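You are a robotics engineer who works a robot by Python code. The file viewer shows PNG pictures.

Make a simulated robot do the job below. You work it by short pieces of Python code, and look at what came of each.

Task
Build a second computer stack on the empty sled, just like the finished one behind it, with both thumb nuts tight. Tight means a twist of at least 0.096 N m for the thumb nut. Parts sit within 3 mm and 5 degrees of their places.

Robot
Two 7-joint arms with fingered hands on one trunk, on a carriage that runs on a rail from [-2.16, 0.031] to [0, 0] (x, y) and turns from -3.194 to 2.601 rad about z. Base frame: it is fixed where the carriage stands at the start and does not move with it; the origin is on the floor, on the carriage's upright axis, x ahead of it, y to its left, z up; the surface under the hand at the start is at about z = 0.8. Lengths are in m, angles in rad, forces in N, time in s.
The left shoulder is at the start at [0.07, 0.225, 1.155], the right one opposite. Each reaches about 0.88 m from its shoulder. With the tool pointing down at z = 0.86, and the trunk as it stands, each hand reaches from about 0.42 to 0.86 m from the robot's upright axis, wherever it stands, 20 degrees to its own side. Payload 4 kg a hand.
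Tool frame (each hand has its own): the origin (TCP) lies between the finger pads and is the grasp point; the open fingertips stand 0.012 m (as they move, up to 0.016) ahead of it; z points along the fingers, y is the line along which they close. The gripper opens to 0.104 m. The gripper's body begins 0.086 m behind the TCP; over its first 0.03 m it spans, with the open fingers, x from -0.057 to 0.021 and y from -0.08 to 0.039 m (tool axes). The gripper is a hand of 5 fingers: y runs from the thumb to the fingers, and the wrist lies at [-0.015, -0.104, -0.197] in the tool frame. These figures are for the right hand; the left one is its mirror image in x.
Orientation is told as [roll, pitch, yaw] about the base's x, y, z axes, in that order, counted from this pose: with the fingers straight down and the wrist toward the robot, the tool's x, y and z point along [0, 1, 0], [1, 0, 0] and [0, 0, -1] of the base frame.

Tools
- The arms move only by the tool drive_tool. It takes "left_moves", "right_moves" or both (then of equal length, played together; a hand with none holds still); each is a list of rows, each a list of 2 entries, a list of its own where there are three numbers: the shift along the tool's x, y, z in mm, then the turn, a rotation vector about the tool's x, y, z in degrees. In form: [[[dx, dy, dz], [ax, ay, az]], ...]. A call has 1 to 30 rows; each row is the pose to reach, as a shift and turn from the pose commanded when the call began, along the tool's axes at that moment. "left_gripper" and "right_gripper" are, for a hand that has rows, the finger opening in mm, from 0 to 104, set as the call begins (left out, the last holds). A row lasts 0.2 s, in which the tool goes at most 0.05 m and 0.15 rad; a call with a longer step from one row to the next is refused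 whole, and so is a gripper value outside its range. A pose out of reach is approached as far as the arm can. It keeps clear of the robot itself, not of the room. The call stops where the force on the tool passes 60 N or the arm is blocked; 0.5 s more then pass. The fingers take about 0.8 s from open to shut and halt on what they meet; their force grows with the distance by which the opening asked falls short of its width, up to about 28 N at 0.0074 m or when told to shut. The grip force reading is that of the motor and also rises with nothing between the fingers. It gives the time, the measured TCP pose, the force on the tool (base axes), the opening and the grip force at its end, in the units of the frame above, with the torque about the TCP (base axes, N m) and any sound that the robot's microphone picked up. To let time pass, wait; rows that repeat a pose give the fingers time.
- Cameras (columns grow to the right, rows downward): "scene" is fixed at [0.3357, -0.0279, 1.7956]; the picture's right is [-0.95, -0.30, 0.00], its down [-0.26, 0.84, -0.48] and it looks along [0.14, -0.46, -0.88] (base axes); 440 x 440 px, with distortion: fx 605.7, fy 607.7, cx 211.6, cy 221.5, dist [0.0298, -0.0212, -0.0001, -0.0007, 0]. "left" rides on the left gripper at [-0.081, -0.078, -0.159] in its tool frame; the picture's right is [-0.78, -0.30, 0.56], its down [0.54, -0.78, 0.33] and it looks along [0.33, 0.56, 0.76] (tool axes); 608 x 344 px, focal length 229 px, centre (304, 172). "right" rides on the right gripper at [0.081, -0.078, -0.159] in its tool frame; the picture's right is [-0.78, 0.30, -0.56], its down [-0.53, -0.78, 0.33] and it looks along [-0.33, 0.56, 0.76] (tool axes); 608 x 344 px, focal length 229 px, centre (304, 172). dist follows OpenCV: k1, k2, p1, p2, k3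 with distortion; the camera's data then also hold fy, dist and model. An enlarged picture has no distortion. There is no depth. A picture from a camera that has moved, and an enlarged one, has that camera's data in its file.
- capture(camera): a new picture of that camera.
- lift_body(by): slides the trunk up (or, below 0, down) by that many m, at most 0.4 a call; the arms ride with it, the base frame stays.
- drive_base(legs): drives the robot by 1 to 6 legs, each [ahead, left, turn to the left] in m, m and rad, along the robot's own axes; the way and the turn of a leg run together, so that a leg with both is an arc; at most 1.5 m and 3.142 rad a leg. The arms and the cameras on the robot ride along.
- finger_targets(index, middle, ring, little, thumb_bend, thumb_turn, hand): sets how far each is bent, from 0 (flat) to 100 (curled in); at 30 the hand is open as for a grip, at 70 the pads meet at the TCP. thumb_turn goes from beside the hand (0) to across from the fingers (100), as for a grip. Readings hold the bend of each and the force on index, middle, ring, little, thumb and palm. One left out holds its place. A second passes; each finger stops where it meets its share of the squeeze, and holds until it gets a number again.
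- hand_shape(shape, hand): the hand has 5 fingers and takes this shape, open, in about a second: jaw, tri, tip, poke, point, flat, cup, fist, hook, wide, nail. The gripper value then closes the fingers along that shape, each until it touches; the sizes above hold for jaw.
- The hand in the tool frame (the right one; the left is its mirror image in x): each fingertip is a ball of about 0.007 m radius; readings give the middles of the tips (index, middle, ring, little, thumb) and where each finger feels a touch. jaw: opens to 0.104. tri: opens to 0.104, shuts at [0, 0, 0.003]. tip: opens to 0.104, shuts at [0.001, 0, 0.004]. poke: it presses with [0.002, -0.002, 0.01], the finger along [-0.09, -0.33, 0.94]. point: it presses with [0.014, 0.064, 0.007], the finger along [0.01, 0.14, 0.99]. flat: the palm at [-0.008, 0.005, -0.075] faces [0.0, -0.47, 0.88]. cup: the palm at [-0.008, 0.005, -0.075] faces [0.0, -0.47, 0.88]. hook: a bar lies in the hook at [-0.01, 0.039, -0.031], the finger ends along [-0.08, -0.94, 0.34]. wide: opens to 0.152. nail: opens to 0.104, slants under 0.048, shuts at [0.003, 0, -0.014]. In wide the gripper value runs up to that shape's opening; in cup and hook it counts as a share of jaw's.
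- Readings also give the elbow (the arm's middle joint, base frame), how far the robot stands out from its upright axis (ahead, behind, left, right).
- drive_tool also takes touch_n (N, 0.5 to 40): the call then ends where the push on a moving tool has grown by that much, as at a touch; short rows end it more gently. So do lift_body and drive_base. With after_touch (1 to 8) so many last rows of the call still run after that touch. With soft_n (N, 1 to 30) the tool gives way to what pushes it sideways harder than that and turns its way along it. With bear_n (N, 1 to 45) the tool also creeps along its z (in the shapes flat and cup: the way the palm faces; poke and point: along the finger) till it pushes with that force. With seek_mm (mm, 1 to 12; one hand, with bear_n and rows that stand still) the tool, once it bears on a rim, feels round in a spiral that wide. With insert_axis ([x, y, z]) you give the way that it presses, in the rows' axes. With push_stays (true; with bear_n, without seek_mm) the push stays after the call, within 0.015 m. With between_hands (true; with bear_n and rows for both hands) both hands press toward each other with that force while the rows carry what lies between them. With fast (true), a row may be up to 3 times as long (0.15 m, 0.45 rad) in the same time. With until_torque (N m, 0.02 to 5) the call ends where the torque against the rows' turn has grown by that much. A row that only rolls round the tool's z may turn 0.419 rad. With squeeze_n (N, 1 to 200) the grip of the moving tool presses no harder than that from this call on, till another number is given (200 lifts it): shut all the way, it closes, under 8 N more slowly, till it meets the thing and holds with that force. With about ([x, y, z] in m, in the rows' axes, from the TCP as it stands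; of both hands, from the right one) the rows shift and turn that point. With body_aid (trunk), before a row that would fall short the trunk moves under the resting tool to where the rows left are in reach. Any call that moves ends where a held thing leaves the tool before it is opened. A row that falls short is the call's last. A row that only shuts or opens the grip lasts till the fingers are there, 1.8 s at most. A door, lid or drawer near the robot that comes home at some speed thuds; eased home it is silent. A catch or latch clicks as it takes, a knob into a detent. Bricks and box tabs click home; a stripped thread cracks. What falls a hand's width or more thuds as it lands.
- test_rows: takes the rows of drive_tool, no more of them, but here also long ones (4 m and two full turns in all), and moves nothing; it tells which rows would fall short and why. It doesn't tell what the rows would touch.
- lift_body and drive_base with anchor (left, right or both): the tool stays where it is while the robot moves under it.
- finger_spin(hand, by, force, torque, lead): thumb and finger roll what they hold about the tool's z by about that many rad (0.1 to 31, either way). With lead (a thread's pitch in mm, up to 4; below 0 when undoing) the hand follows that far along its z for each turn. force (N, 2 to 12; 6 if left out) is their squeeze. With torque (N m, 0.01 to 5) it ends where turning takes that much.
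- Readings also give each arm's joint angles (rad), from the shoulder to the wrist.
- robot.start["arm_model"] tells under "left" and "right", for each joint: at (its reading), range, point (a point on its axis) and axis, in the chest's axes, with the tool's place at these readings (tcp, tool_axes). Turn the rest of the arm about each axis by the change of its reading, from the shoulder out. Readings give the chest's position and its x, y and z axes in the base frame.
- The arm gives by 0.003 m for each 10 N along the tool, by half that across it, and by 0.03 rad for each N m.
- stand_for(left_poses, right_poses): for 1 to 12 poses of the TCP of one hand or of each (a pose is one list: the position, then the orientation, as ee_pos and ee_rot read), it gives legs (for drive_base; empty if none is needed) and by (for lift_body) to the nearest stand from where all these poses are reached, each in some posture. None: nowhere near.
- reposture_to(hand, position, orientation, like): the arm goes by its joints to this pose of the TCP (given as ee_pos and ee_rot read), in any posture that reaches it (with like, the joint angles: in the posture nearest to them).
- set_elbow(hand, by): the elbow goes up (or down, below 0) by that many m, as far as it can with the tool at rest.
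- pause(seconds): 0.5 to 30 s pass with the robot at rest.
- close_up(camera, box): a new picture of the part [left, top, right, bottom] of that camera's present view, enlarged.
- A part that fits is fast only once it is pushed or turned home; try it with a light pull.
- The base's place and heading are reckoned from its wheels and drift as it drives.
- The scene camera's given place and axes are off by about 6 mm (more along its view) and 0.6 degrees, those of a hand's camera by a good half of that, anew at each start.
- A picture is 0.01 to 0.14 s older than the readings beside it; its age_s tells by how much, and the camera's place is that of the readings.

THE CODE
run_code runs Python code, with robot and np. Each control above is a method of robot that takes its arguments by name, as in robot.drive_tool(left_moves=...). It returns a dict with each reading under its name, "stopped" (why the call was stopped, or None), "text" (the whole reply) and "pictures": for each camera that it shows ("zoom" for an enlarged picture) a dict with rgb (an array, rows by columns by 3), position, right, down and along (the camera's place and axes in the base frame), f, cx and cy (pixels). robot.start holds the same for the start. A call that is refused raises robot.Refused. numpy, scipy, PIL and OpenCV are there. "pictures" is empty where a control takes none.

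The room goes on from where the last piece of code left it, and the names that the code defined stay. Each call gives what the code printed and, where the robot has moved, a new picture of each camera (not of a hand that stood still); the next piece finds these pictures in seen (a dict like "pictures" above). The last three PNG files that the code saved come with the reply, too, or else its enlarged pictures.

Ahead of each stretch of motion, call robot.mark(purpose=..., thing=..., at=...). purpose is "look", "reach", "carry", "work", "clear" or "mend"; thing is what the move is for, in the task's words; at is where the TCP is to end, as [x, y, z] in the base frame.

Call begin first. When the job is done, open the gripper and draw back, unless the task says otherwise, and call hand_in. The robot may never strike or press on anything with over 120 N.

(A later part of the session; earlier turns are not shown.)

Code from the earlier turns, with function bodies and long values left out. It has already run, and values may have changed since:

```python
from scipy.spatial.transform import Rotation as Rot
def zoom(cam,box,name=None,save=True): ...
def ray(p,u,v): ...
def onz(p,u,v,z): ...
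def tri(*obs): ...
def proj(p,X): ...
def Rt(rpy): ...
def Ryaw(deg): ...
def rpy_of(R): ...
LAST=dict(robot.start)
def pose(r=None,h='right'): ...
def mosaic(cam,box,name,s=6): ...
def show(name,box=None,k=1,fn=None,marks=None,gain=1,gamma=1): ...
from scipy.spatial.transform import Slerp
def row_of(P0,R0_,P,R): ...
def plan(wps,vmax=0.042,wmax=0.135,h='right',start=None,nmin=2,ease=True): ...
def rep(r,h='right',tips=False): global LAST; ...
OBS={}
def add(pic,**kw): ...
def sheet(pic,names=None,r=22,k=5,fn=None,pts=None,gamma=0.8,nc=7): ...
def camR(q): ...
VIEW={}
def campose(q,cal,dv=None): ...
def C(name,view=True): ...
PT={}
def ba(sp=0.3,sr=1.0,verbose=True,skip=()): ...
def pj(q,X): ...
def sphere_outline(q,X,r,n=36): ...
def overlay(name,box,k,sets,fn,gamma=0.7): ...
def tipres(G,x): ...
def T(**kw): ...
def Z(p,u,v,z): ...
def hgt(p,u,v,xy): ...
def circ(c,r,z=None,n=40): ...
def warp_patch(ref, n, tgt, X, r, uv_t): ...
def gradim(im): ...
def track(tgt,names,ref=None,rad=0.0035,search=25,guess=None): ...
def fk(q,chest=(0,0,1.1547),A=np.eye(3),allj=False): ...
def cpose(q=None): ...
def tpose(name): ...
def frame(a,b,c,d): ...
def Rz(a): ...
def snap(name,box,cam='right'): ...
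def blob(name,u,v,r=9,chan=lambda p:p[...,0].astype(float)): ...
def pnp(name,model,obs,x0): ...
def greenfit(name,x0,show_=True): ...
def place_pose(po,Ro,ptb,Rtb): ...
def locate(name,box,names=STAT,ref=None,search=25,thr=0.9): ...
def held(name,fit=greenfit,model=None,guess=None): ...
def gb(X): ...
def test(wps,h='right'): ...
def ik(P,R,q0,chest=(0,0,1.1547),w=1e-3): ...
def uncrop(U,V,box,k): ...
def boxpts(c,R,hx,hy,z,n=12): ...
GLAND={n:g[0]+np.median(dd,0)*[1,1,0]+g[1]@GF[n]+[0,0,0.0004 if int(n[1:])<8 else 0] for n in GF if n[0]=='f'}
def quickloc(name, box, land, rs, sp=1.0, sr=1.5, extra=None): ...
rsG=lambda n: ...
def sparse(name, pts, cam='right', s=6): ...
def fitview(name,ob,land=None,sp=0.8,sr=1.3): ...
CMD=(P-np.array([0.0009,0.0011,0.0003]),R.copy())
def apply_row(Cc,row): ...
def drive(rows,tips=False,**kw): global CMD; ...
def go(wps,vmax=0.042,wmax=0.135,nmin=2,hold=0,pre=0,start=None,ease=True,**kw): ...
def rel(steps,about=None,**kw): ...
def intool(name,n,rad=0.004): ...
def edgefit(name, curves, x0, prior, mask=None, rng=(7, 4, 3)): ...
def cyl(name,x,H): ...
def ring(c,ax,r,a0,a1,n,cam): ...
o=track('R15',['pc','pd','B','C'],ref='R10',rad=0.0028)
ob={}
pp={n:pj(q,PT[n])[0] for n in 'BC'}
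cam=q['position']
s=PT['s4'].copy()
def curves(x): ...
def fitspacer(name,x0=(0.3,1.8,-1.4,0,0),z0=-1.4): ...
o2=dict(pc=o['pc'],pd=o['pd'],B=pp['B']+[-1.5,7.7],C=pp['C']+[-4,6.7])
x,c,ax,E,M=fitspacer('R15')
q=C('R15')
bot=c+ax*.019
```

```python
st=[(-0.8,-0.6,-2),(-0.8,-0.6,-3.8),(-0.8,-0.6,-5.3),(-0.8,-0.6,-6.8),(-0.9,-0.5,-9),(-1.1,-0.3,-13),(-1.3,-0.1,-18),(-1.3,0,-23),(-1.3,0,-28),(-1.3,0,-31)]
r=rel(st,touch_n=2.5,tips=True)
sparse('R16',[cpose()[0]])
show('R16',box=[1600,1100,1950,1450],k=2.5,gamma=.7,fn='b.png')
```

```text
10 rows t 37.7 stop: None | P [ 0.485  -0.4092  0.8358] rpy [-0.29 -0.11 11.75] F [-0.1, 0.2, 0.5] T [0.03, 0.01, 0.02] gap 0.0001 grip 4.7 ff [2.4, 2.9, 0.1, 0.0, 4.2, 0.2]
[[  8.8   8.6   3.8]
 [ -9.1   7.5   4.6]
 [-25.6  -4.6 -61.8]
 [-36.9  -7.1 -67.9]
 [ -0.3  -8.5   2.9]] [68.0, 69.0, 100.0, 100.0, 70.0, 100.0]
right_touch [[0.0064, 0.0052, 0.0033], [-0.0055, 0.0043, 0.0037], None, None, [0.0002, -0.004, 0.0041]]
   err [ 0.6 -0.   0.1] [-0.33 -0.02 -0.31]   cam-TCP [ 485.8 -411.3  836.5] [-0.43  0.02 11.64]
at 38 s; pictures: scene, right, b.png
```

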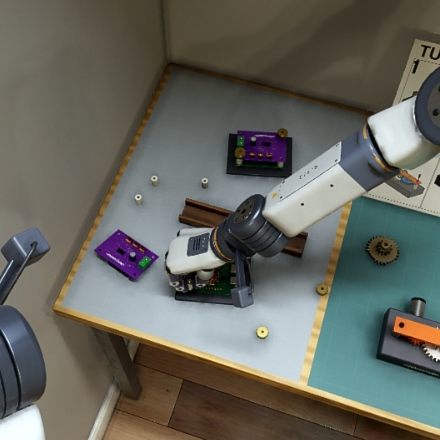

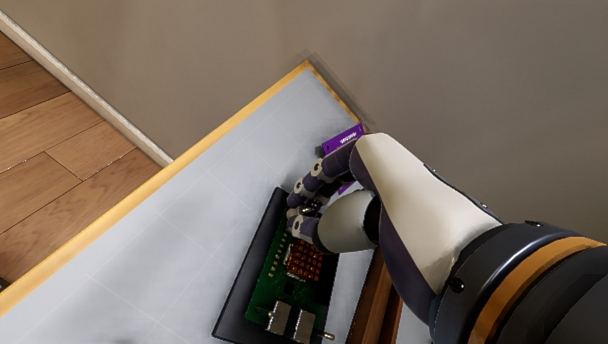

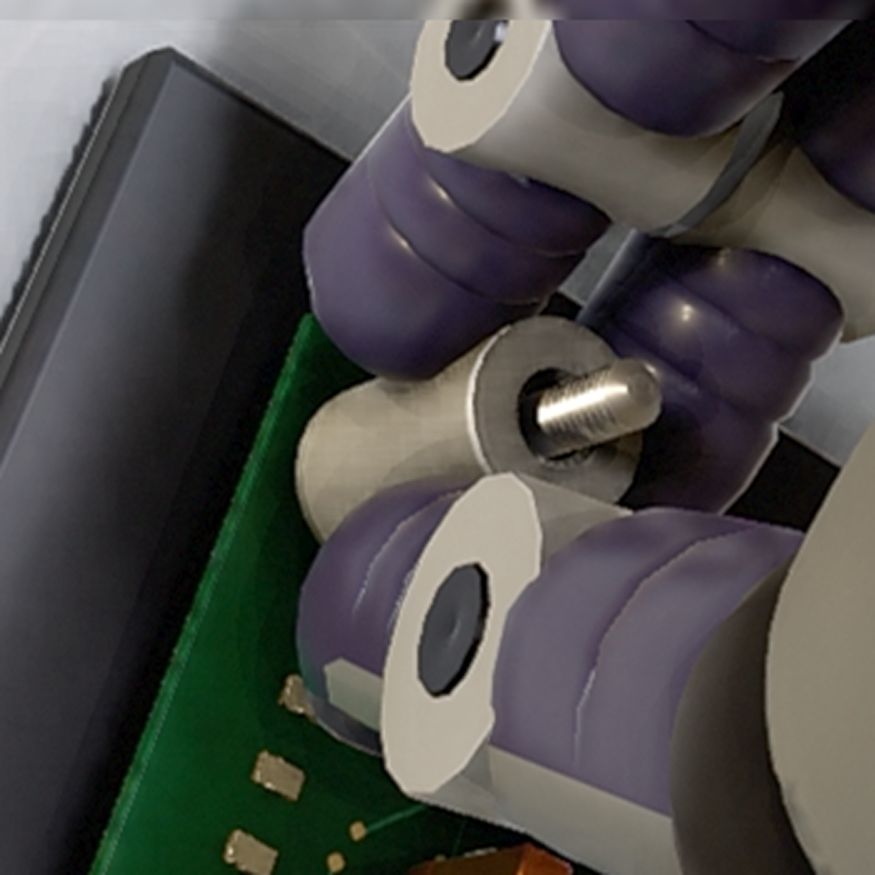

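```python
def release_up(thing,dz=36):
    P,R=CMD
    robot.mark(purpose='clear',thing=thing,at=[float(P[0]),float(P[1]),float(P[2]+dz*1e-3)])
    return rel([(0,0,0),(0,0,4),(0,0,dz*.5),(0,0,dz)],grip=26)
def reach_spacer(n,yaw,name):
    s=PT[n];P,R=CMD;Rg=Ryaw(yaw)
    tgt=np.array([s[0],s[1],s[2]+0.002])-Rg@[0,0.0012,0]
    robot.mark(purpose='reach',thing='spacer',at=[float(tgt[0]),float(tgt[1]),float(s[2]-0.001)])
    d=tgt-P;d[2]=0;u=d/np.linalg.norm(d)
    mid=P+0.55*d;mid[2]=max(P[2],0.875)
    pre=tgt-0.004*u;pre[2]=0.848
    r=go([(mid,Slerp([0,1],Rot.from_matrix([R,Rg]))(0.65).as_matrix()),(pre,Rg),(tgt,Rg)],vmax=0.042,hold=1,grip=34)
    sparse(name,[s]);t,P,R=intool(name,n);print(t)
    show(name,box=[1600,1050,2000,1480],k=1.5,gamma=.8,fn='b.png')
    return t
def grab(t,name,top=-1.0,y=1.2,sq=5):
    row=[[float(x) for x in t-[0,y,top]],[0,0,0]]
    r=drive([row]*6,grip=0,squeeze_n=sq,tips=True)
    sparse(name,[cpose()[0]]);show(name,box=[1600,1050,2000,1480],k=1.5,gamma=.8,fn='b.png')
release_up('spacer')
t=reach_spacer('s3',8,'R17')
```

```text
4 rows t 39.9 stop: None | P [ 0.4846 -0.409   0.8722] rpy [-0.29 -0.11 11.75] F [0.3, -0.1, -0.2] T [-0.01, 0.0, -0.01] gap 0.0266 grip 0.1 ff [0.1, 0.0, 0.0, 0.1, 0.1, 0.1]
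   err [-0.5  0.4  0.1] [-0.22 -0.19 -0.16]   cam-TCP [ 484.5 -410.8  872.3] [-0.43 -0.15 11.72]
9 rows t 41.9 stop: None | P [ 0.5294 -0.6241  0.8213] rpy [ 0.06 -0.06  8.25] F [-0.3, -0.2, -0.1] T [0.0, 0.0, 0.0] gap 0.0332 grip 0.0 ff [0.0, 0.0, 0.0, 0.0, 0.0, 0.1]
   err [ 2.5 -1.7 -0.2] [-0.07 -0.12  0.24]   cam-TCP [ 529.  -626.   821.4] [-0.09 -0.11  8.24]
s3 0.91 R3 [1798.  1289.2] d [ 3.3 11. ]
[ 1.1924 -1.8672  1.65  ]
at 42 s; pictures: scene, right, b.png
```

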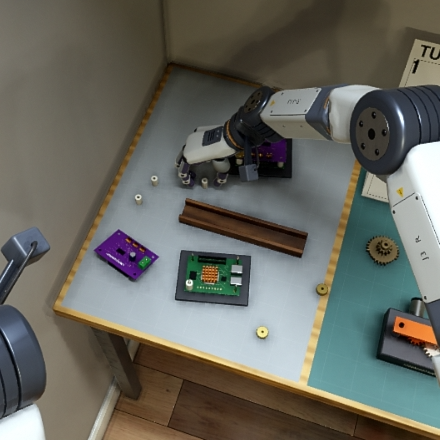

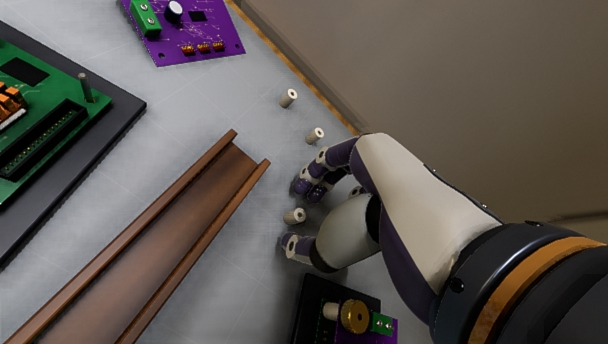

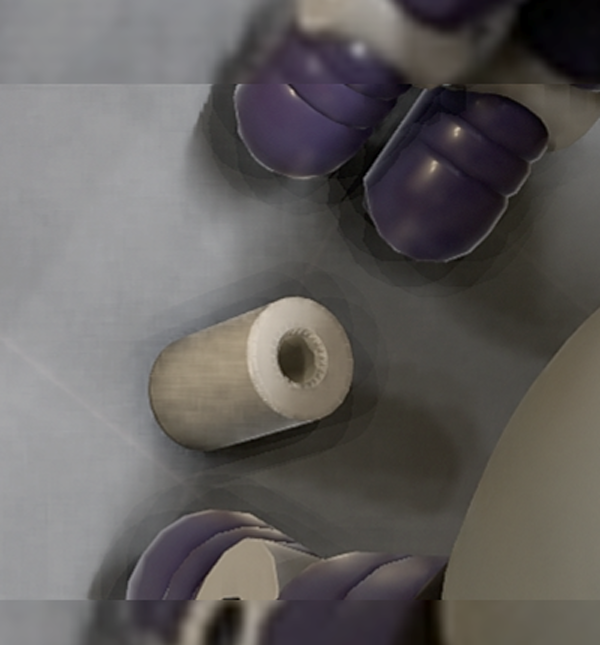

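```python
snap('S17',[176,238,256,310],'scene'); show('S17',k=2,gamma=.7)
grab(t,'R18')
print(cpose()[0])
```

```text
6 rows t 43.5 stop: None | P [ 0.5236 -0.6214  0.8194] rpy [-0.06 -0.06  8.25] F [-0.8, 1.4, 0.4] T [-0.01, 0.02, -0.01] gap 0.0025 grip 3.8 ff [2.6, 3.4, 0.1, 0.0, 4.9, 0.1]
[[  8.7   8.2   3.1]
 [ -9.1   9.    4.1]
 [-25.2  -6.8 -57.6]
 [-36.2  -7.3 -64.5]
 [ -0.6  -9.6   3.1]] [68.0, 68.0, 97.0, 98.0, 69.0, 100.0]
right_touch [[0.0054, 0.0051, 0.0039], [-0.005, 0.0053, 0.0037], None, None, [-0.0004, -0.0032, 0.0038]]
   err [0.4 1.3 1. ] [-0.14 -0.09  0.19]   cam-TCP [ 524.6 -622.3  820.2] [-0.16 -0.1   8.24]
[ 0.5246 -0.6223  0.8202]
at 44 s; pictures: scene, right, S17.png, b.png
```

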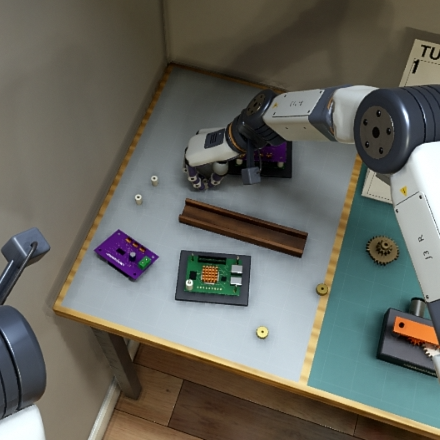

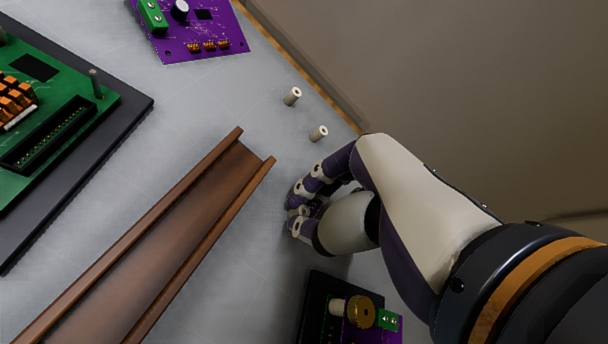

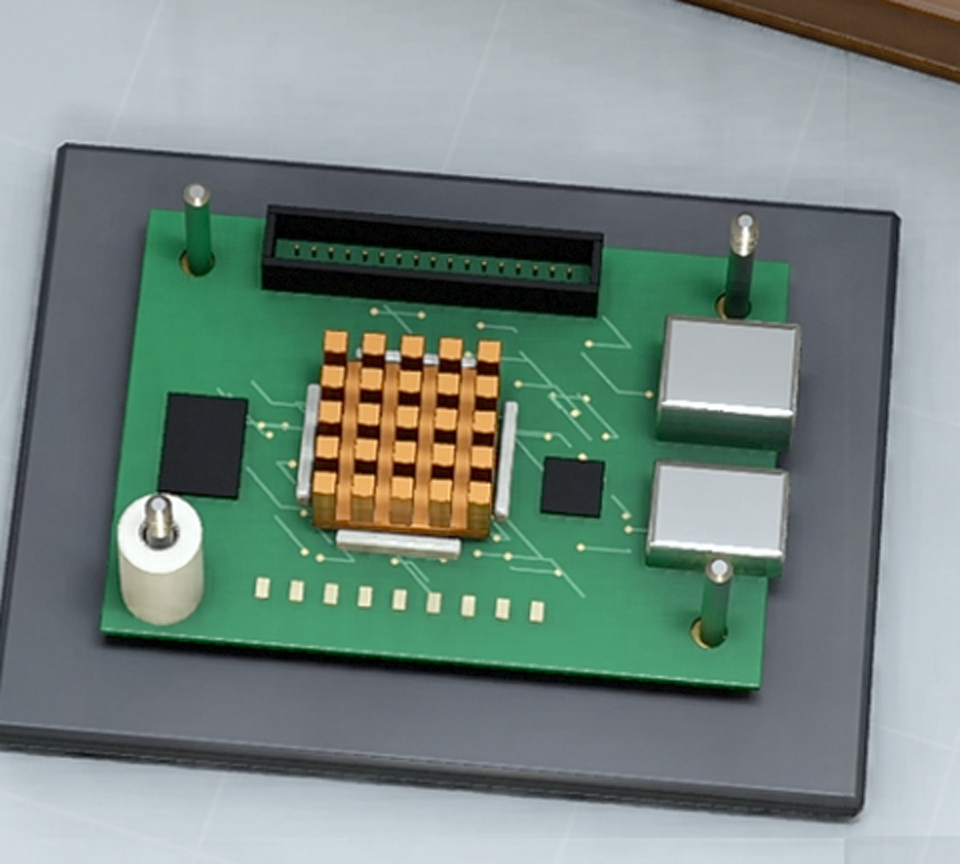

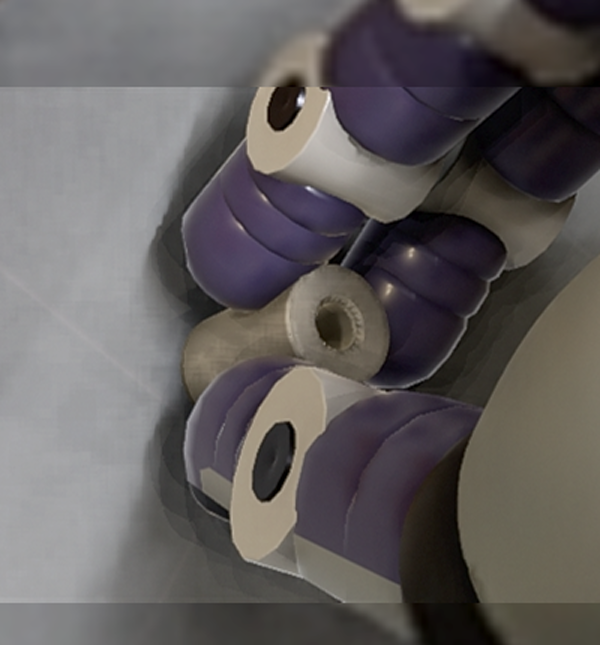

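```python
def carry_to(stud,yaw,name,thing='spacer',bot=0.019,gap=0.004,zc=0.876):
    D=PT[stud];P,R=CMD;Rh=Ryaw(yaw)
    Ph=np.r_[D[:2],D[2]+gap]-Rh@np.array([0.0003,0.0016,bot])
    robot.mark(purpose='carry',thing=thing,at=[float(Ph[0]),float(Ph[1]),0.84])
    d=Ph-P;d[2]=0;u=d/np.linalg.norm(d);sl=Slerp([0,1],Rot.from_matrix([R,Rh]))
    a=P+[0,0,0.028];b=P+0.4*d;b[2]=zc;c=Ph-0.008*u;c[2]=max(Ph[2]+0.007,0.872)
    r=go([(a,R),(b,sl(.45).as_matrix()),(c,Rh),(Ph,Rh)],vmax=0.04,hold=1,tips=True)
    nm=['n1','n2','pa','pb','pc','pd','A','B','C','D','s1','s2','mB','mD']
    sparse(name,[PT[n] for n in nm]+[cpose()[0]])
    q=C(name);pp={}
    for n in nm:
        uv=pj(q,PT[n])[0]
        if 40<uv[0]<3600 and 40<uv[1]<2020 and (PT[n]-q['position'])@q['along']>0: pp[n]=uv
    sheet(name,pts=pp,r=26,k=5,gamma=.7,nc=6)
    return pp
pp=carry_to('B',8,'R19')
```

```text
9 rows t 45.6 stop: None | P [ 0.4175 -0.4782  0.8662] rpy [-0.06 -0.17  8.25] F [0.5, -0.3, -0.5] T [-0.01, 0.0, -0.01] gap 0.003 grip 5.2 ff [2.2, 3.2, 0.1, 0.1, 4.4, 0.1]
[[  8.7   8.2   3.1]
 [ -9.1   9.    4.1]
 [-25.4  -4.8 -63.8]
 [-37.7  -6.2 -69.1]
 [ -0.6  -9.6   3.1]] [68.0, 69.0, 100.0, 100.0, 68.0, 100.0]
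right_touch [[0.005, 0.0041, 0.0046], [-0.0055, 0.005, 0.0042], None, None, [0.0001, -0.0045, 0.003]]
   err [-0.7 -0.2 -2.2] [-0.16 -0.23  0.19]   cam-TCP [ 419.  -478.9  865.9] [-0.19 -0.21  8.19]
at 46 s; pictures: scene, right, sheet_R19.png
```

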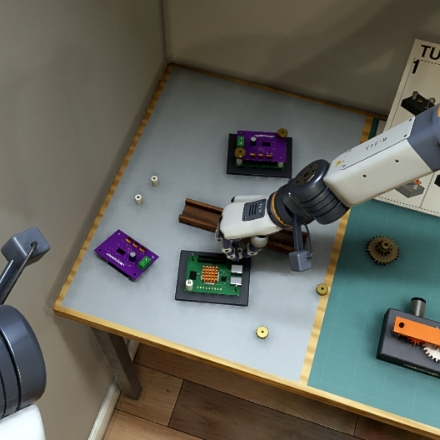

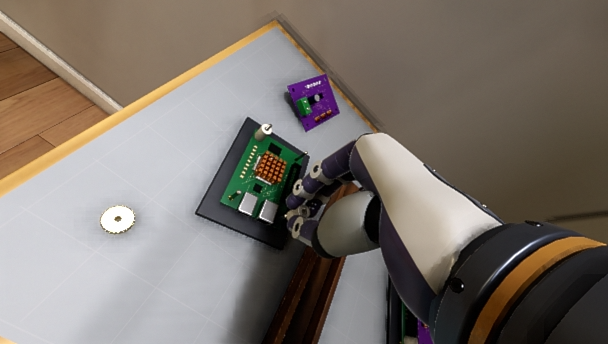

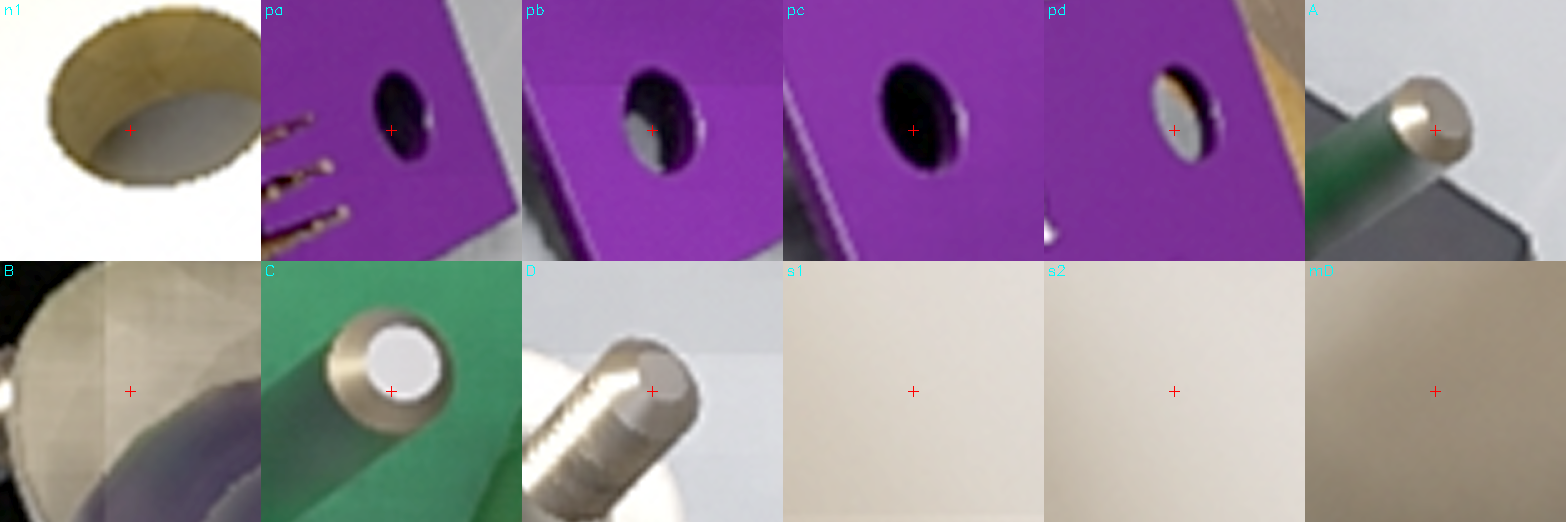

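```python
def align(name,stud,pp,offs,z0,k=5):
    ob={n:pp[n]+np.array(v)/k for n,v in offs.items()}
    P,R=fitview(name,ob);OBS[name]=ob
    x,c,ax,E,M=fitspacer(name,x0=(0.3,1.8,z0,0,0),z0=z0);q=C(name)
    bot=(c+ax*.019-PT[stud])*1e3;grip=(c+ax*(0.004-z0*1e-3)-PT[stud])*1e3
    print('bottom - stud',bot.round(2),'grip - stud',grip.round(2),'axis',ax)
    overlay(name,[1600,1180,1900,1400],3,[M,E,pj(q,circ(PT[stud],.0019,PT[stud][2]-.0075))],'o0.png',gamma=.6)
    return bot,grip
bot,grp=align('R19','B',pp,dict(n1=(38,-33),pa=(13,-14),pb=(12,-9),pc=(11,-13),pd=(13,-16),A=(8,-15),C=(12,-28),D=(9,-15)),0.0)
```

```text
R19 8 landmarks, view [-0.47 -0.24  0.53  0.68  2.68  0.36] rms 0.43 {}
edgefit 62 pts median err 0.49
spacer in tool [ -1.02   2.82  -0.13   1.51 -12.7 ]
bottom - stud [-2.23 -1.48  2.11] grip - stud [-0.35 -1.4  16.99] axis [-0.1254 -0.0052 -0.9921]
at 46 s; pictures: o0.png
```

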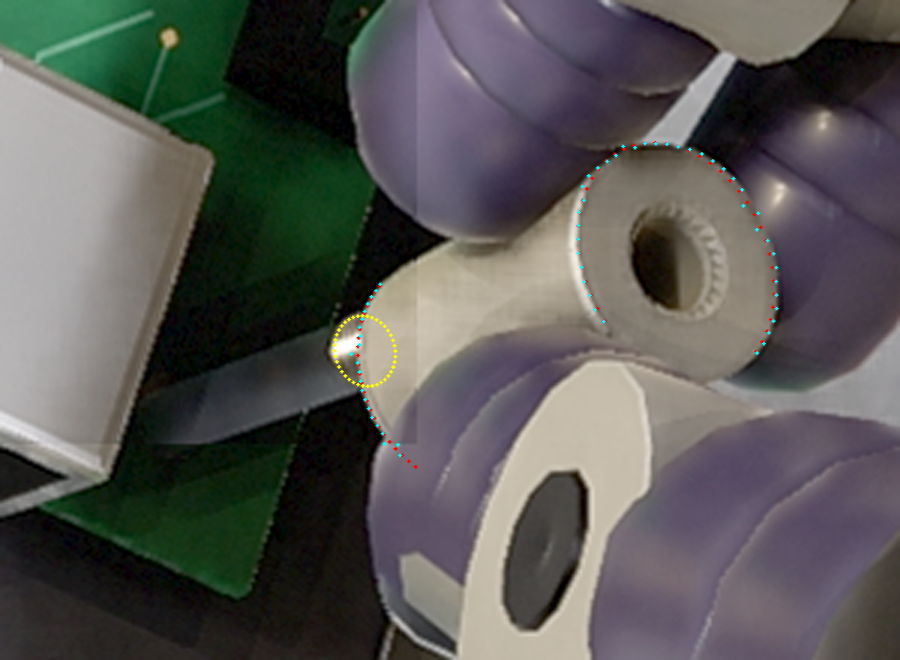

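```python
def fitspacer(name,x0=(0.3,1.8,-1.4,0,0),z0=-1.4):
    q=C(name);cam=q['position']
    def curves(x):
        c,ax=cyl(name,x,0.019)
        side=np.vstack([ring(c+ax*h,ax,.006,90,91,2,cam)[0] for h in np.linspace(0.014,0.019,8)])
        return [ring(c+ax*.0002,ax,.00601,10,250,40,cam),ring(c+ax*.0195,ax,.006,12,88,24,cam),side]
    pr=lambda x:np.array([(x[2]-z0)/0.15,(x[0]+x[3]*.01*(4-x[2])-0.1)/0.5,(x[1]+x[4]*.01*(4-x[2])-1.8)/0.5,x[3]/8,x[4]/8])
    x,E=edgefit(name,curves,x0,pr,rng=(12,7,4,3,3))
    c,ax=cyl(name,x,.019);print('spacer in tool',x.round(2))
    return x,c,ax,E,np.vstack([pj(q,cc) for cc in curves(x)])
offs=dict(n1=(38,-33),pa=(13,-14),pb=(12,-9),pc=(11,-13),pd=(13,-16),A=(8,-15),C=(12,-28),D=(9,-15))
bot,grp=align('R19','B',pp,offs,-0.5)
bot,grp=align('R19','B',pp,offs,0.0)
```

```text
R19 8 landmarks, view [-0.47 -0.24  0.53  0.68  2.68  0.36] rms 0.43 {}
edgefit 72 pts median err 0.28
spacer in tool [ -0.84   2.63  -0.58   1.4  -12.12]
bottom - stud [-2.33 -1.33  2.54] grip - stud [-0.59 -1.25 16.94] axis [-0.1196 -0.0055 -0.9928]
R19 8 landmarks, view [-0.47 -0.24  0.53  0.68  2.68  0.36] rms 0.43 {}
edgefit 72 pts median err 0.45
spacer in tool [ -1.1    2.91  -0.1    1.7  -12.53]
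bottom - stud [-2.1  -1.5   2.08] grip - stud [-0.24 -1.45 16.96] axis [-0.1241 -0.0031 -0.9923]
at 46 s; pictures: o0.png
```

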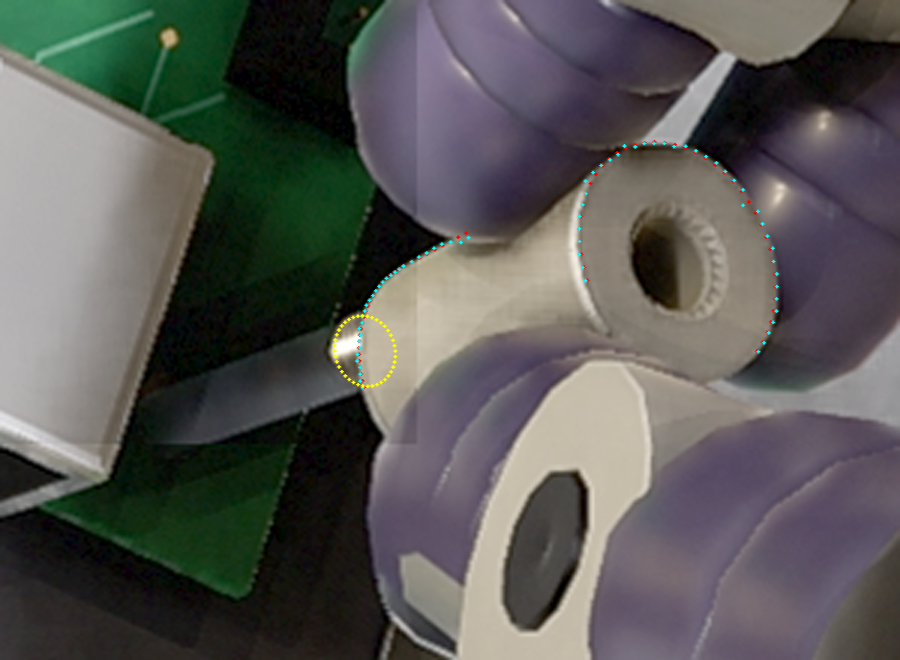

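```python
st=[(1.6,0.8,-0.3),(2.4,1.2,-1),(2.4,1.2,-2.3),(2.4,1.2,-3.8),(2.4,1.2,-5.3),(2.1,1.2,-8),(1.5,1.1,-12),(1.1,1,-17),(1,1,-21),(1,1,-23)]
r=rel(st,touch_n=2.5,tips=True)
sparse('R20',[cpose()[0]])
show('R20',box=[1600,1100,1950,1450],k=2,gamma=.7,fn='b.png')
```

```text
10 rows t 48.1 stop: stopped in row 10 (right hand): the force on the tool changed by as much as was asked; the commanded pose now lies on the row's line, as far along as the tool got | P [ 0.4202 -0.4756  0.8491] rpy [ 0.06 -0.17  8.25] F [-0.6, -1.3, 0.1] T [0.04, -0.02, -0.01] gap 0.0039 grip 5.1 ff [2.1, 2.7, 0.0, 0.0, 4.7, 0.0]
[[  8.9   7.6   4.1]
 [ -9.6   7.8   4.2]
 [-25.4  -4.8 -63.8]
 [-37.7  -6.2 -69.1]
 [  0.3 -10.6   2.6]] [70.0, 70.0, 100.0, 100.0, 68.0, 100.0]
right_touch [[0.0053, 0.0028, 0.0036], [-0.0056, 0.004, 0.0033], None, None, [0.0006, -0.0043, 0.0038]]
   cam-TCP [ 419.8 -477.5  850.8] [-0.15 -0.05  8.23]
at 48 s; pictures: scene, right, b.png
```

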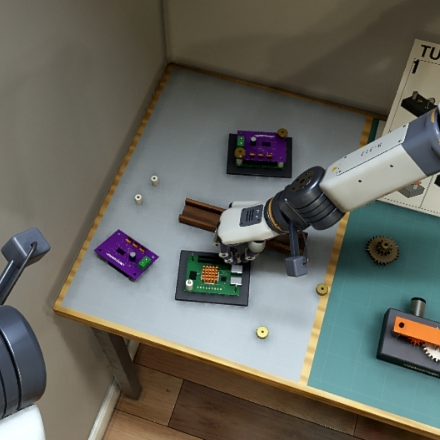

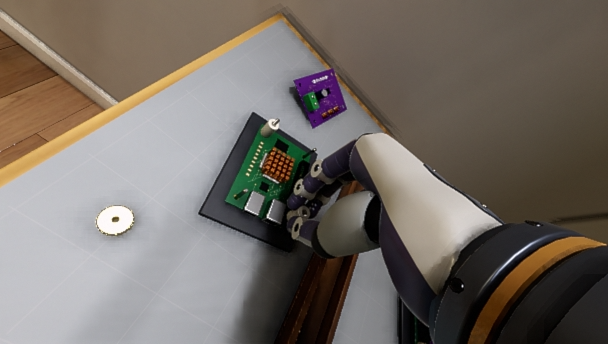

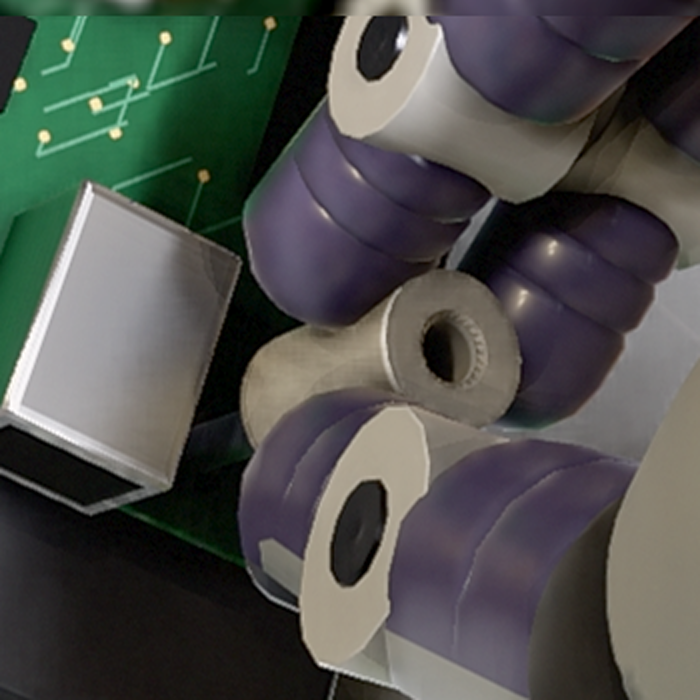

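```python
nm=['n1','pa','pb','pc','pd','A','C','D']
sparse('R20',[PT[n] for n in nm]+[cpose()[0]])
o=track('R20',['n1','pa','pb','pc','pd','C','D'],ref='R19',rad=0.0025)
bot,grp=align('R20','B',o,{n:(0,0) for n in o},-1.2)
```

```text
n1 0.99 R19 [ 693.8 1316.5] d [-5.4  7.7]
pa 0.99 R19 [2060.9  636.9] d [3.6 0.1]
pb 0.97 R19 [1887.3  729.2] d [2.3 1.8]
pc 0.98 R19 [1801.1  507.4] d [ 1.8 -0.1]
pd 0.95 R19 [1993.1  444.5] d [ 3.1 -0.8]
C 0.98 R19 [1477.4 1141.8] d [-0.4  3.7]
D 0.98 R19 [1670.9  717.9] d [0.6 1.7]
R20 7 landmarks, view [ 1.24  0.03 -0.69  1.26  1.49  0.14] rms 0.48 {}
edgefit 72 pts median err 0.25
spacer in tool [-1.05  1.28 -1.23  2.63 -7.07]
bottom - stud [ -0.06   0.42 -13.12] grip - stud [0.96 0.22 0.64] axis [-0.0737  0.0148 -0.9972]
at 48 s; pictures: o0.png
```

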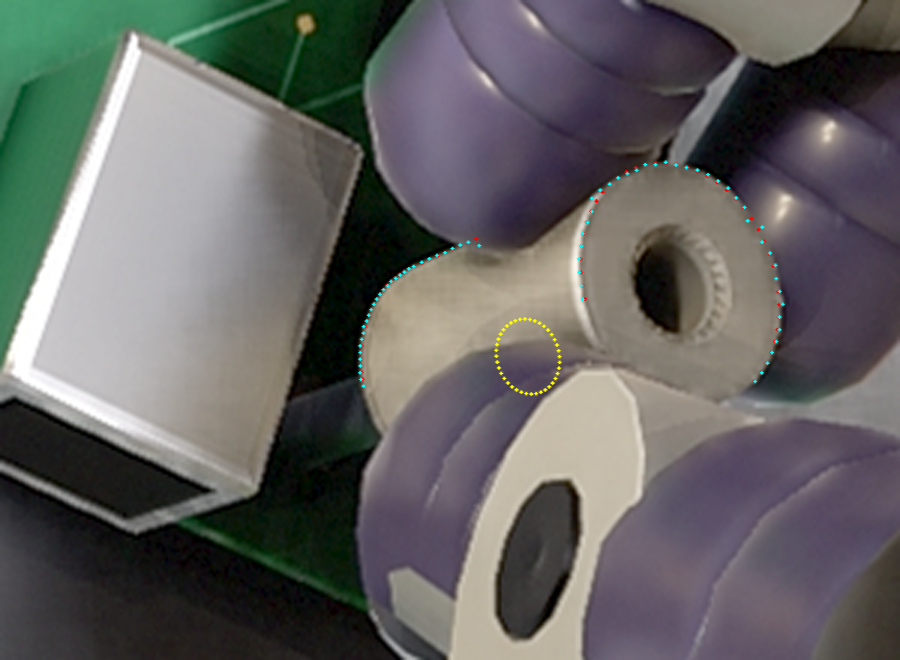

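```python
r=rel([(-0.8,-0.3,-2),(-1,-0.3,-4.5),(-1,-0.3,-6.5)],touch_n=4)
release_up('spacer',dz=30)
t=reach_spacer('s2',-8,'R21')
snap('S21',[176,238,256,310],'scene'); show('S21',k=2,gamma=.7)
```

```text
3 rows t 49.0 stop: None | P [ 0.4194 -0.4762  0.8447] rpy [ 0.06 -0.06  8.25] F [-1.0, 0.2, 0.0] T [0.03, 0.01, 0.0] gap 0.0036 grip 5.0 ff [2.4, 2.2, 0.1, 0.0, 4.7, 0.1]
right_touch [[0.0057, 0.0036, 0.0038], [-0.0049, 0.0041, 0.0031], None, None, [0.0004, -0.0031, 0.0026]]
   err [ 1.4 -0.6  0.7] [ 0.04 -0.06 -0.02]   cam-TCP [ 420.7 -478.5  844.2] [-0.11 -0.12  8.21]
4 rows t 51.1 stop: None | P [ 0.4197 -0.4772  0.8745] rpy [-0.06 -0.17  8.25] F [0.3, -0.8, -0.6] T [0.01, 0.0, -0.03] gap 0.0264 grip 0.0 ff [0.1, 0.1, 0.0, 0.0, 0.0, 0.1]
   err [ 0.9 -0.7  0.9] [-0.07  0.02  0.01]   cam-TCP [ 420.3 -478.3  874.9] [-0.21 -0.04  8.24]
9 rows t 55.3 stop: None | P [ 0.6323 -0.551   0.8224] rpy [ 0.17  0.23 -8.08] F [0.1, -0.3, 0.4] T [-0.02, 0.02, 0.01] gap 0.0331 grip 0.0 ff [0.0, 0.0, 0.0, 0.0, 0.0, 0.0]
   err [-1.  -1.3  0.6] [ 0.09  0.15 -0.09]   cam-TCP [ 633.8 -552.5  822.1] [ 0.07  0.16 -8.09]
s2 0.94 S0 [1805.9 1263.2] d [ 5.6 -4.4]
[1.0051 2.7508 2.3942]
at 55 s; pictures: scene, right, b.png, S21.png
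```

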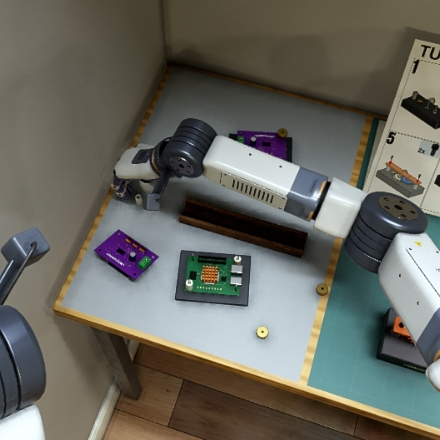

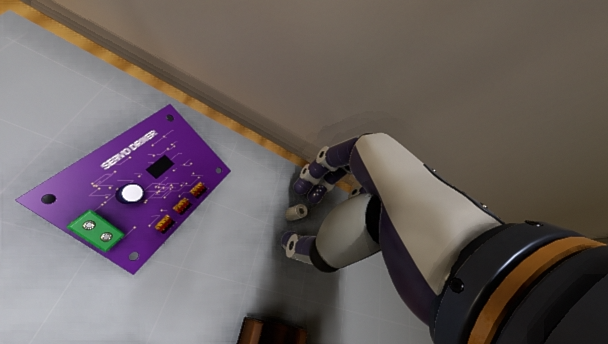

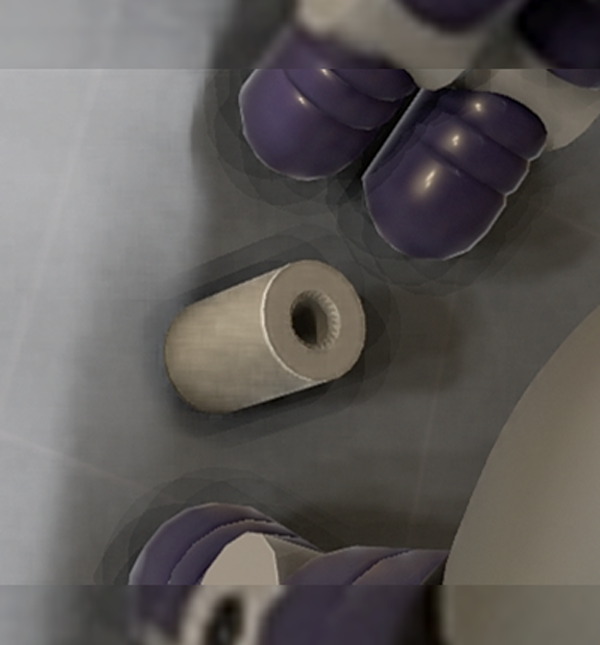

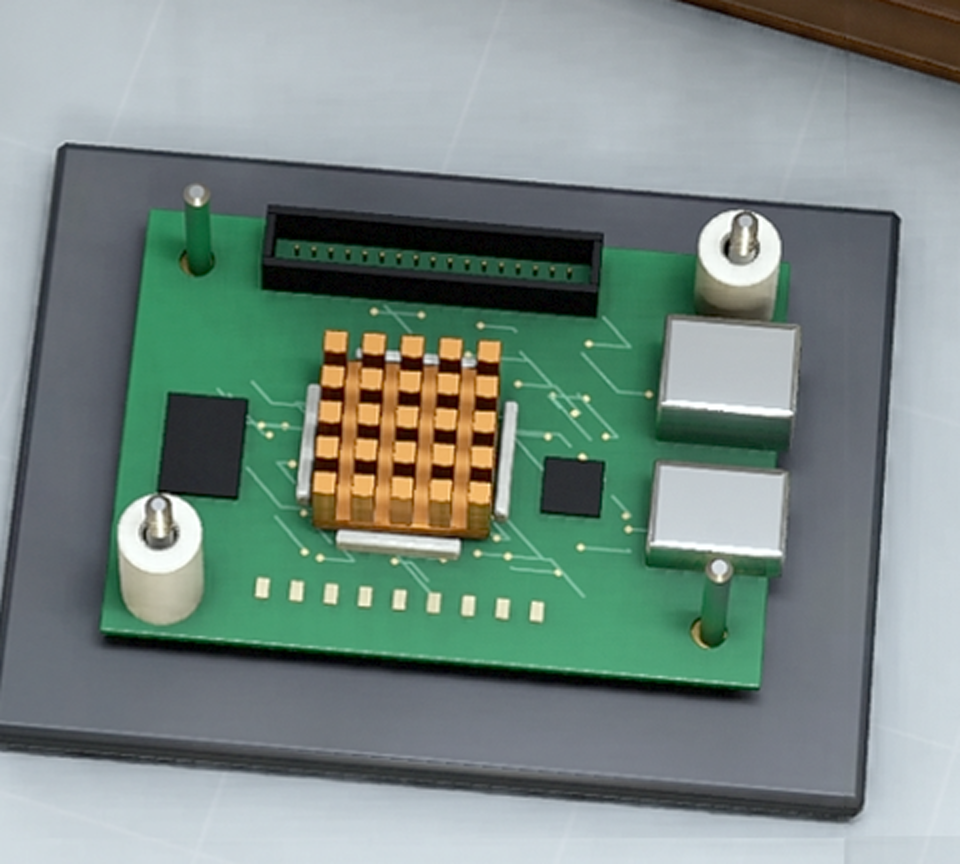

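```python
print(LAST['right_elbow'],LAST['right_joint angles'],LAST['chest position'])
snap('R21p',[10,95,330,285]); show('R21p',k=.8,gamma=.8)
grab(t,'R22',top=-1.3,y=1.6)
```

```text
[0.2124, -0.4994, 1.0109] [0.689, 0.967, -0.483, 1.133, 1.018, -0.984, 0.037] [0.0, 0.0007, 1.1556]
6 rows t 57.0 stop: None | P [ 0.6346 -0.5503  0.8172] rpy [ 0.17  0.11 -8.08] F [0.1, -0.7, 0.4] T [0.02, 0.01, 0.0] gap 0.0008 grip 4.9 ff [2.1, 2.3, 0.1, 0.0, 4.4, 0.1]
[[  8.   11.2   4.2]
 [ -8.8   8.1   3.2]
 [-25.   -6.5 -56.5]
 [-35.7  -7.6 -63.3]
 [ -0.3  -9.1   2.9]] [67.0, 69.0, 96.0, 97.0, 70.0, 100.0]
right_touch [[0.0051, 0.0072, 0.0034], [-0.0052, 0.0055, 0.0045], None, None, [0.0, -0.0029, 0.0036]]
   err [-1.1 -1.3 -0. ] [ 0.13 -0.06 -0.05]   cam-TCP [ 634.1 -551.9  818.3] [ 0.16 -0.01 -8.07]
at 57 s; pictures: scene, right, R21p.png, b.png
```

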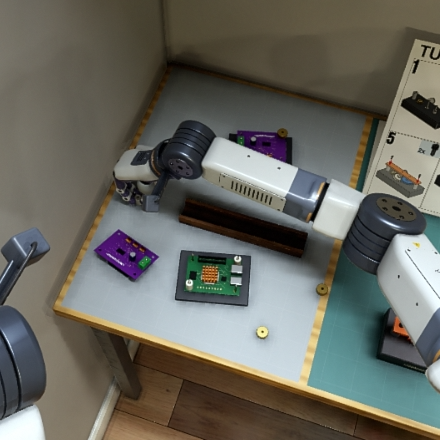

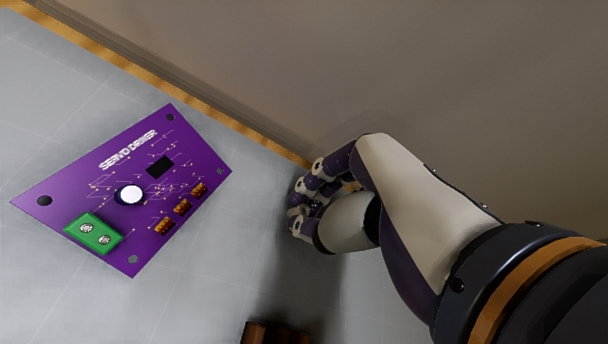

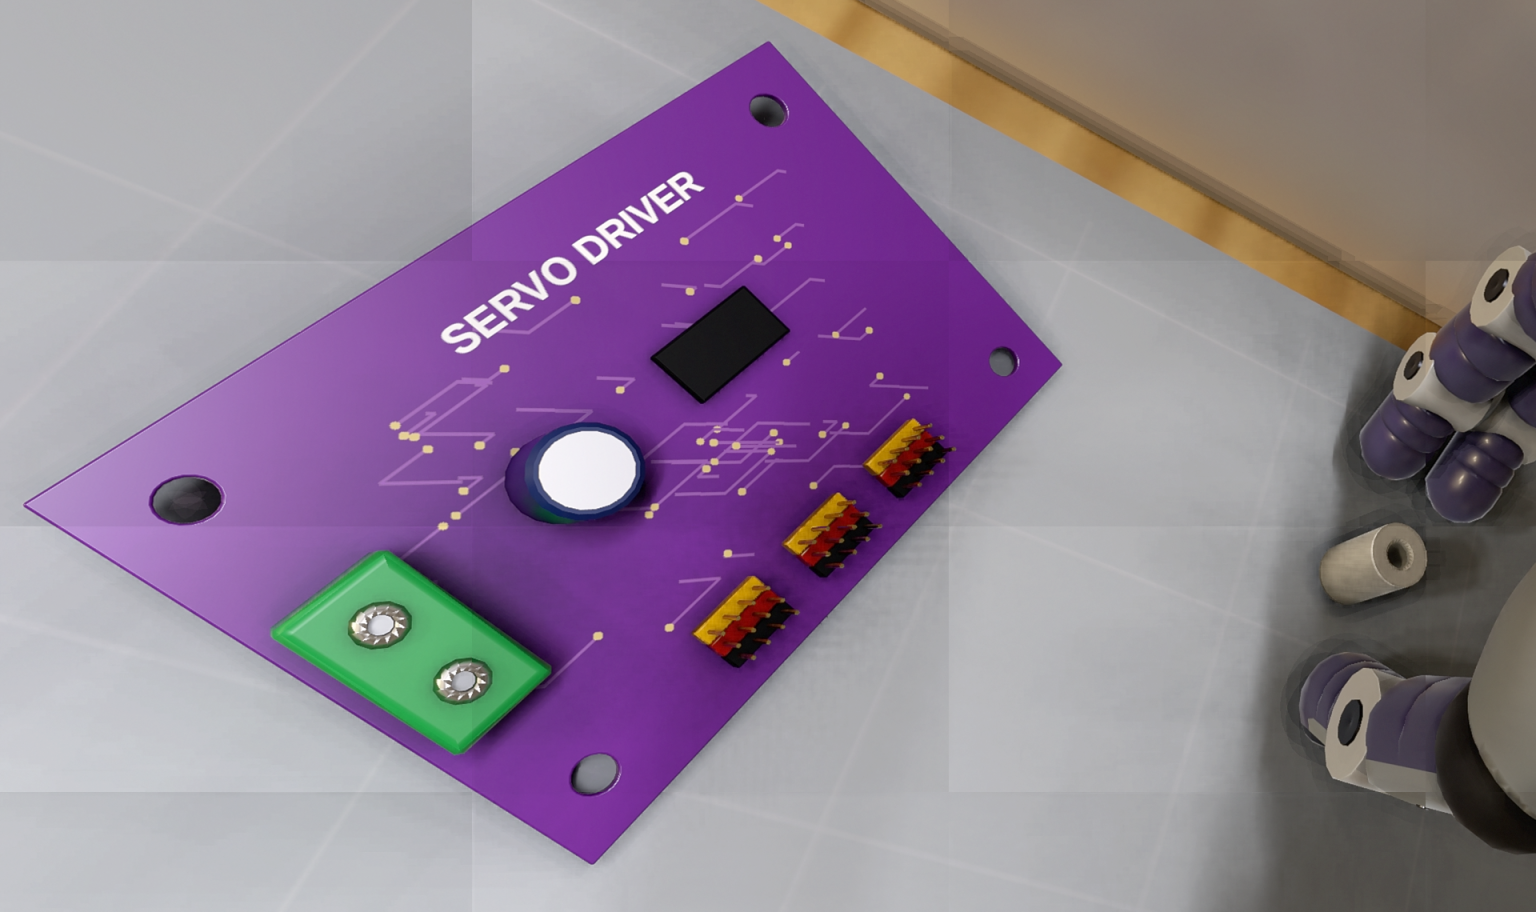

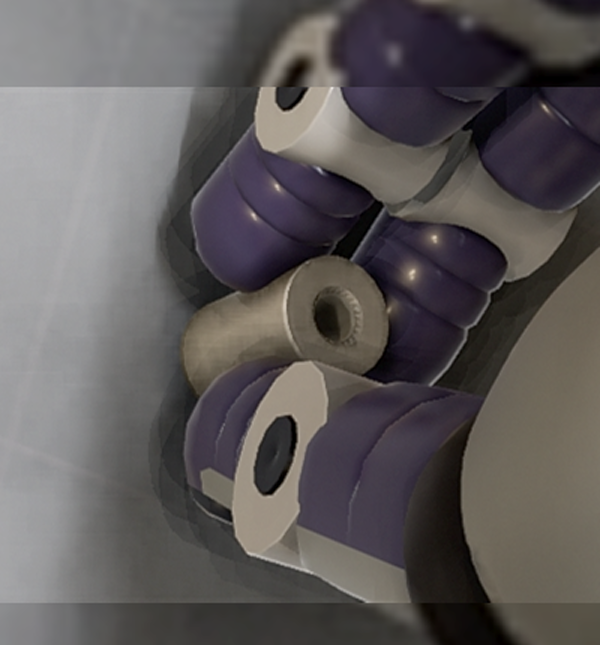

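```python
pp=carry_to('C',0,'R23',bot=0.0175,gap=0.004,zc=0.88)
```

```text
11 rows t 59.7 stop: None | P [ 0.4072 -0.4243  0.8575] rpy [ 0.17  0.34 -0.06] F [-0.4, 0.1, -0.9] T [0.01, -0.01, 0.01] gap 0.0014 grip 5.0 ff [3.0, 3.5, 0.0, 0.0, 5.4, 0.0]
[[  8.5   9.8   4.7]
 [ -8.8   8.1   3.2]
 [-25.1  -4.9 -63.7]
 [-36.9  -6.3 -68.7]
 [ -0.2  -7.9   3.1]] [67.0, 69.0, 100.0, 100.0, 70.0, 100.0]
right_touch [[0.0045, 0.0055, 0.0045], [-0.0045, 0.0055, 0.0042], None, None, [0.0, -0.003, 0.0034]]
   err [-0.8  2.7 -2.3] [ 0.12  0.39 -0.16]   cam-TCP [ 407.2 -425.4  859.1] [ 0.12  0.39 -0.15]
at 60 s; pictures: scene, right, sheet_R23.png
```

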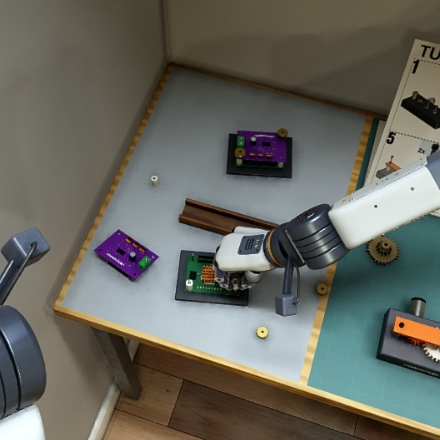

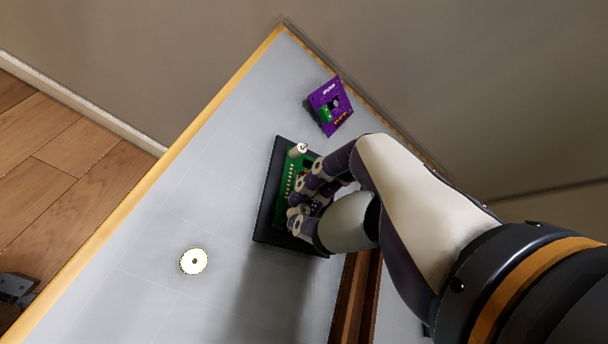

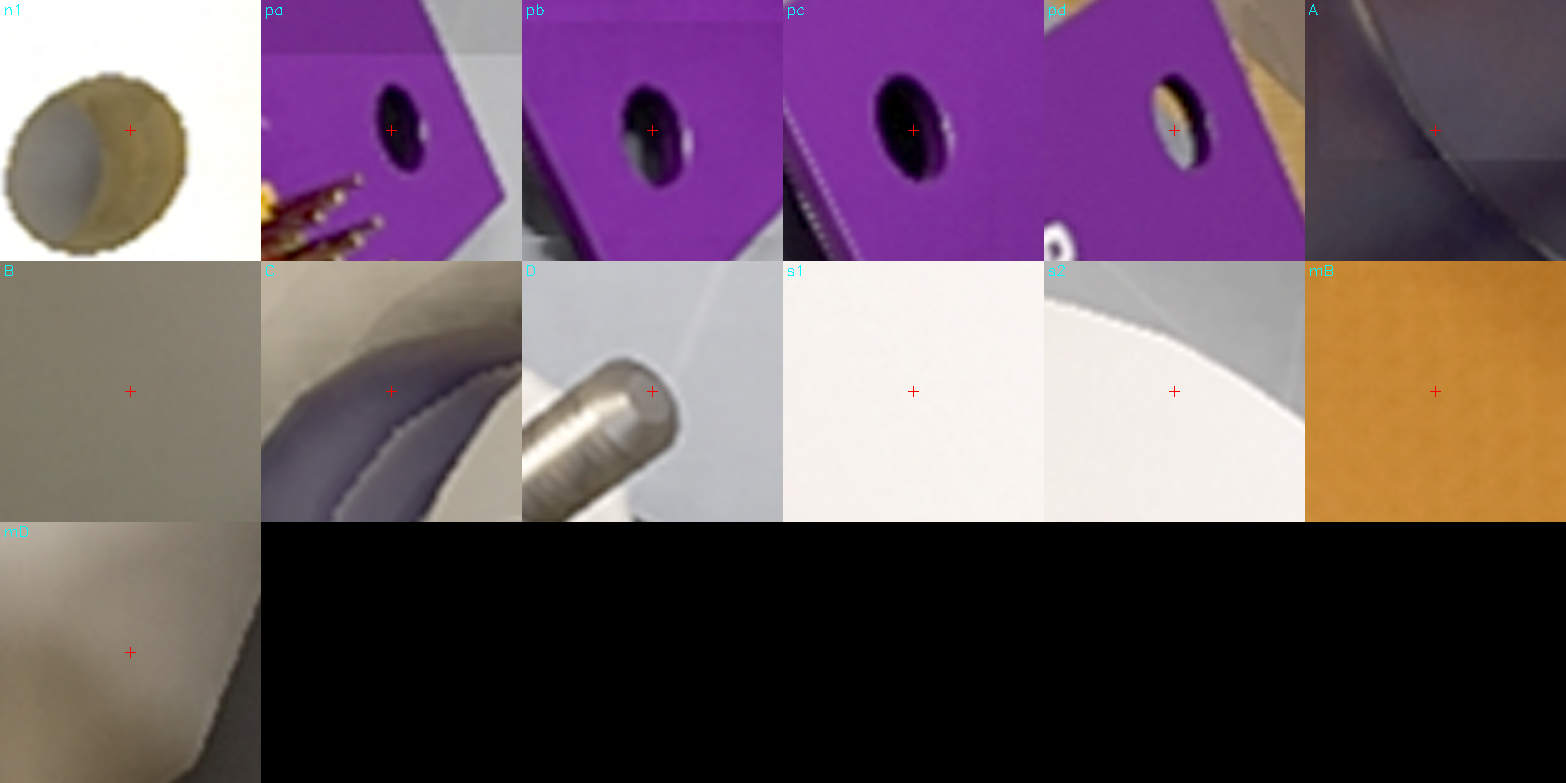

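```python
bot,grp=align('R23','C',pp,dict(n1=(-34,34),pa=(9,-2),pb=(2,6),pc=(0,-2),pd=(8,-8),D=(-2,8)),-1.7)
```

```text
R23 6 landmarks, view [ 1.38 -0.45 -0.72  0.05  1.3   0.52] rms 0.36 {}
edgefit 72 pts median err 0.25
spacer in tool [-0.18  3.52 -1.77  4.81 -6.53]
bottom - stud [0.8  2.65 1.63] grip - stud [ 1.77  1.98 14.87] axis [-0.0731  0.0502 -0.9961]
at 60 s; pictures: o0.png
```

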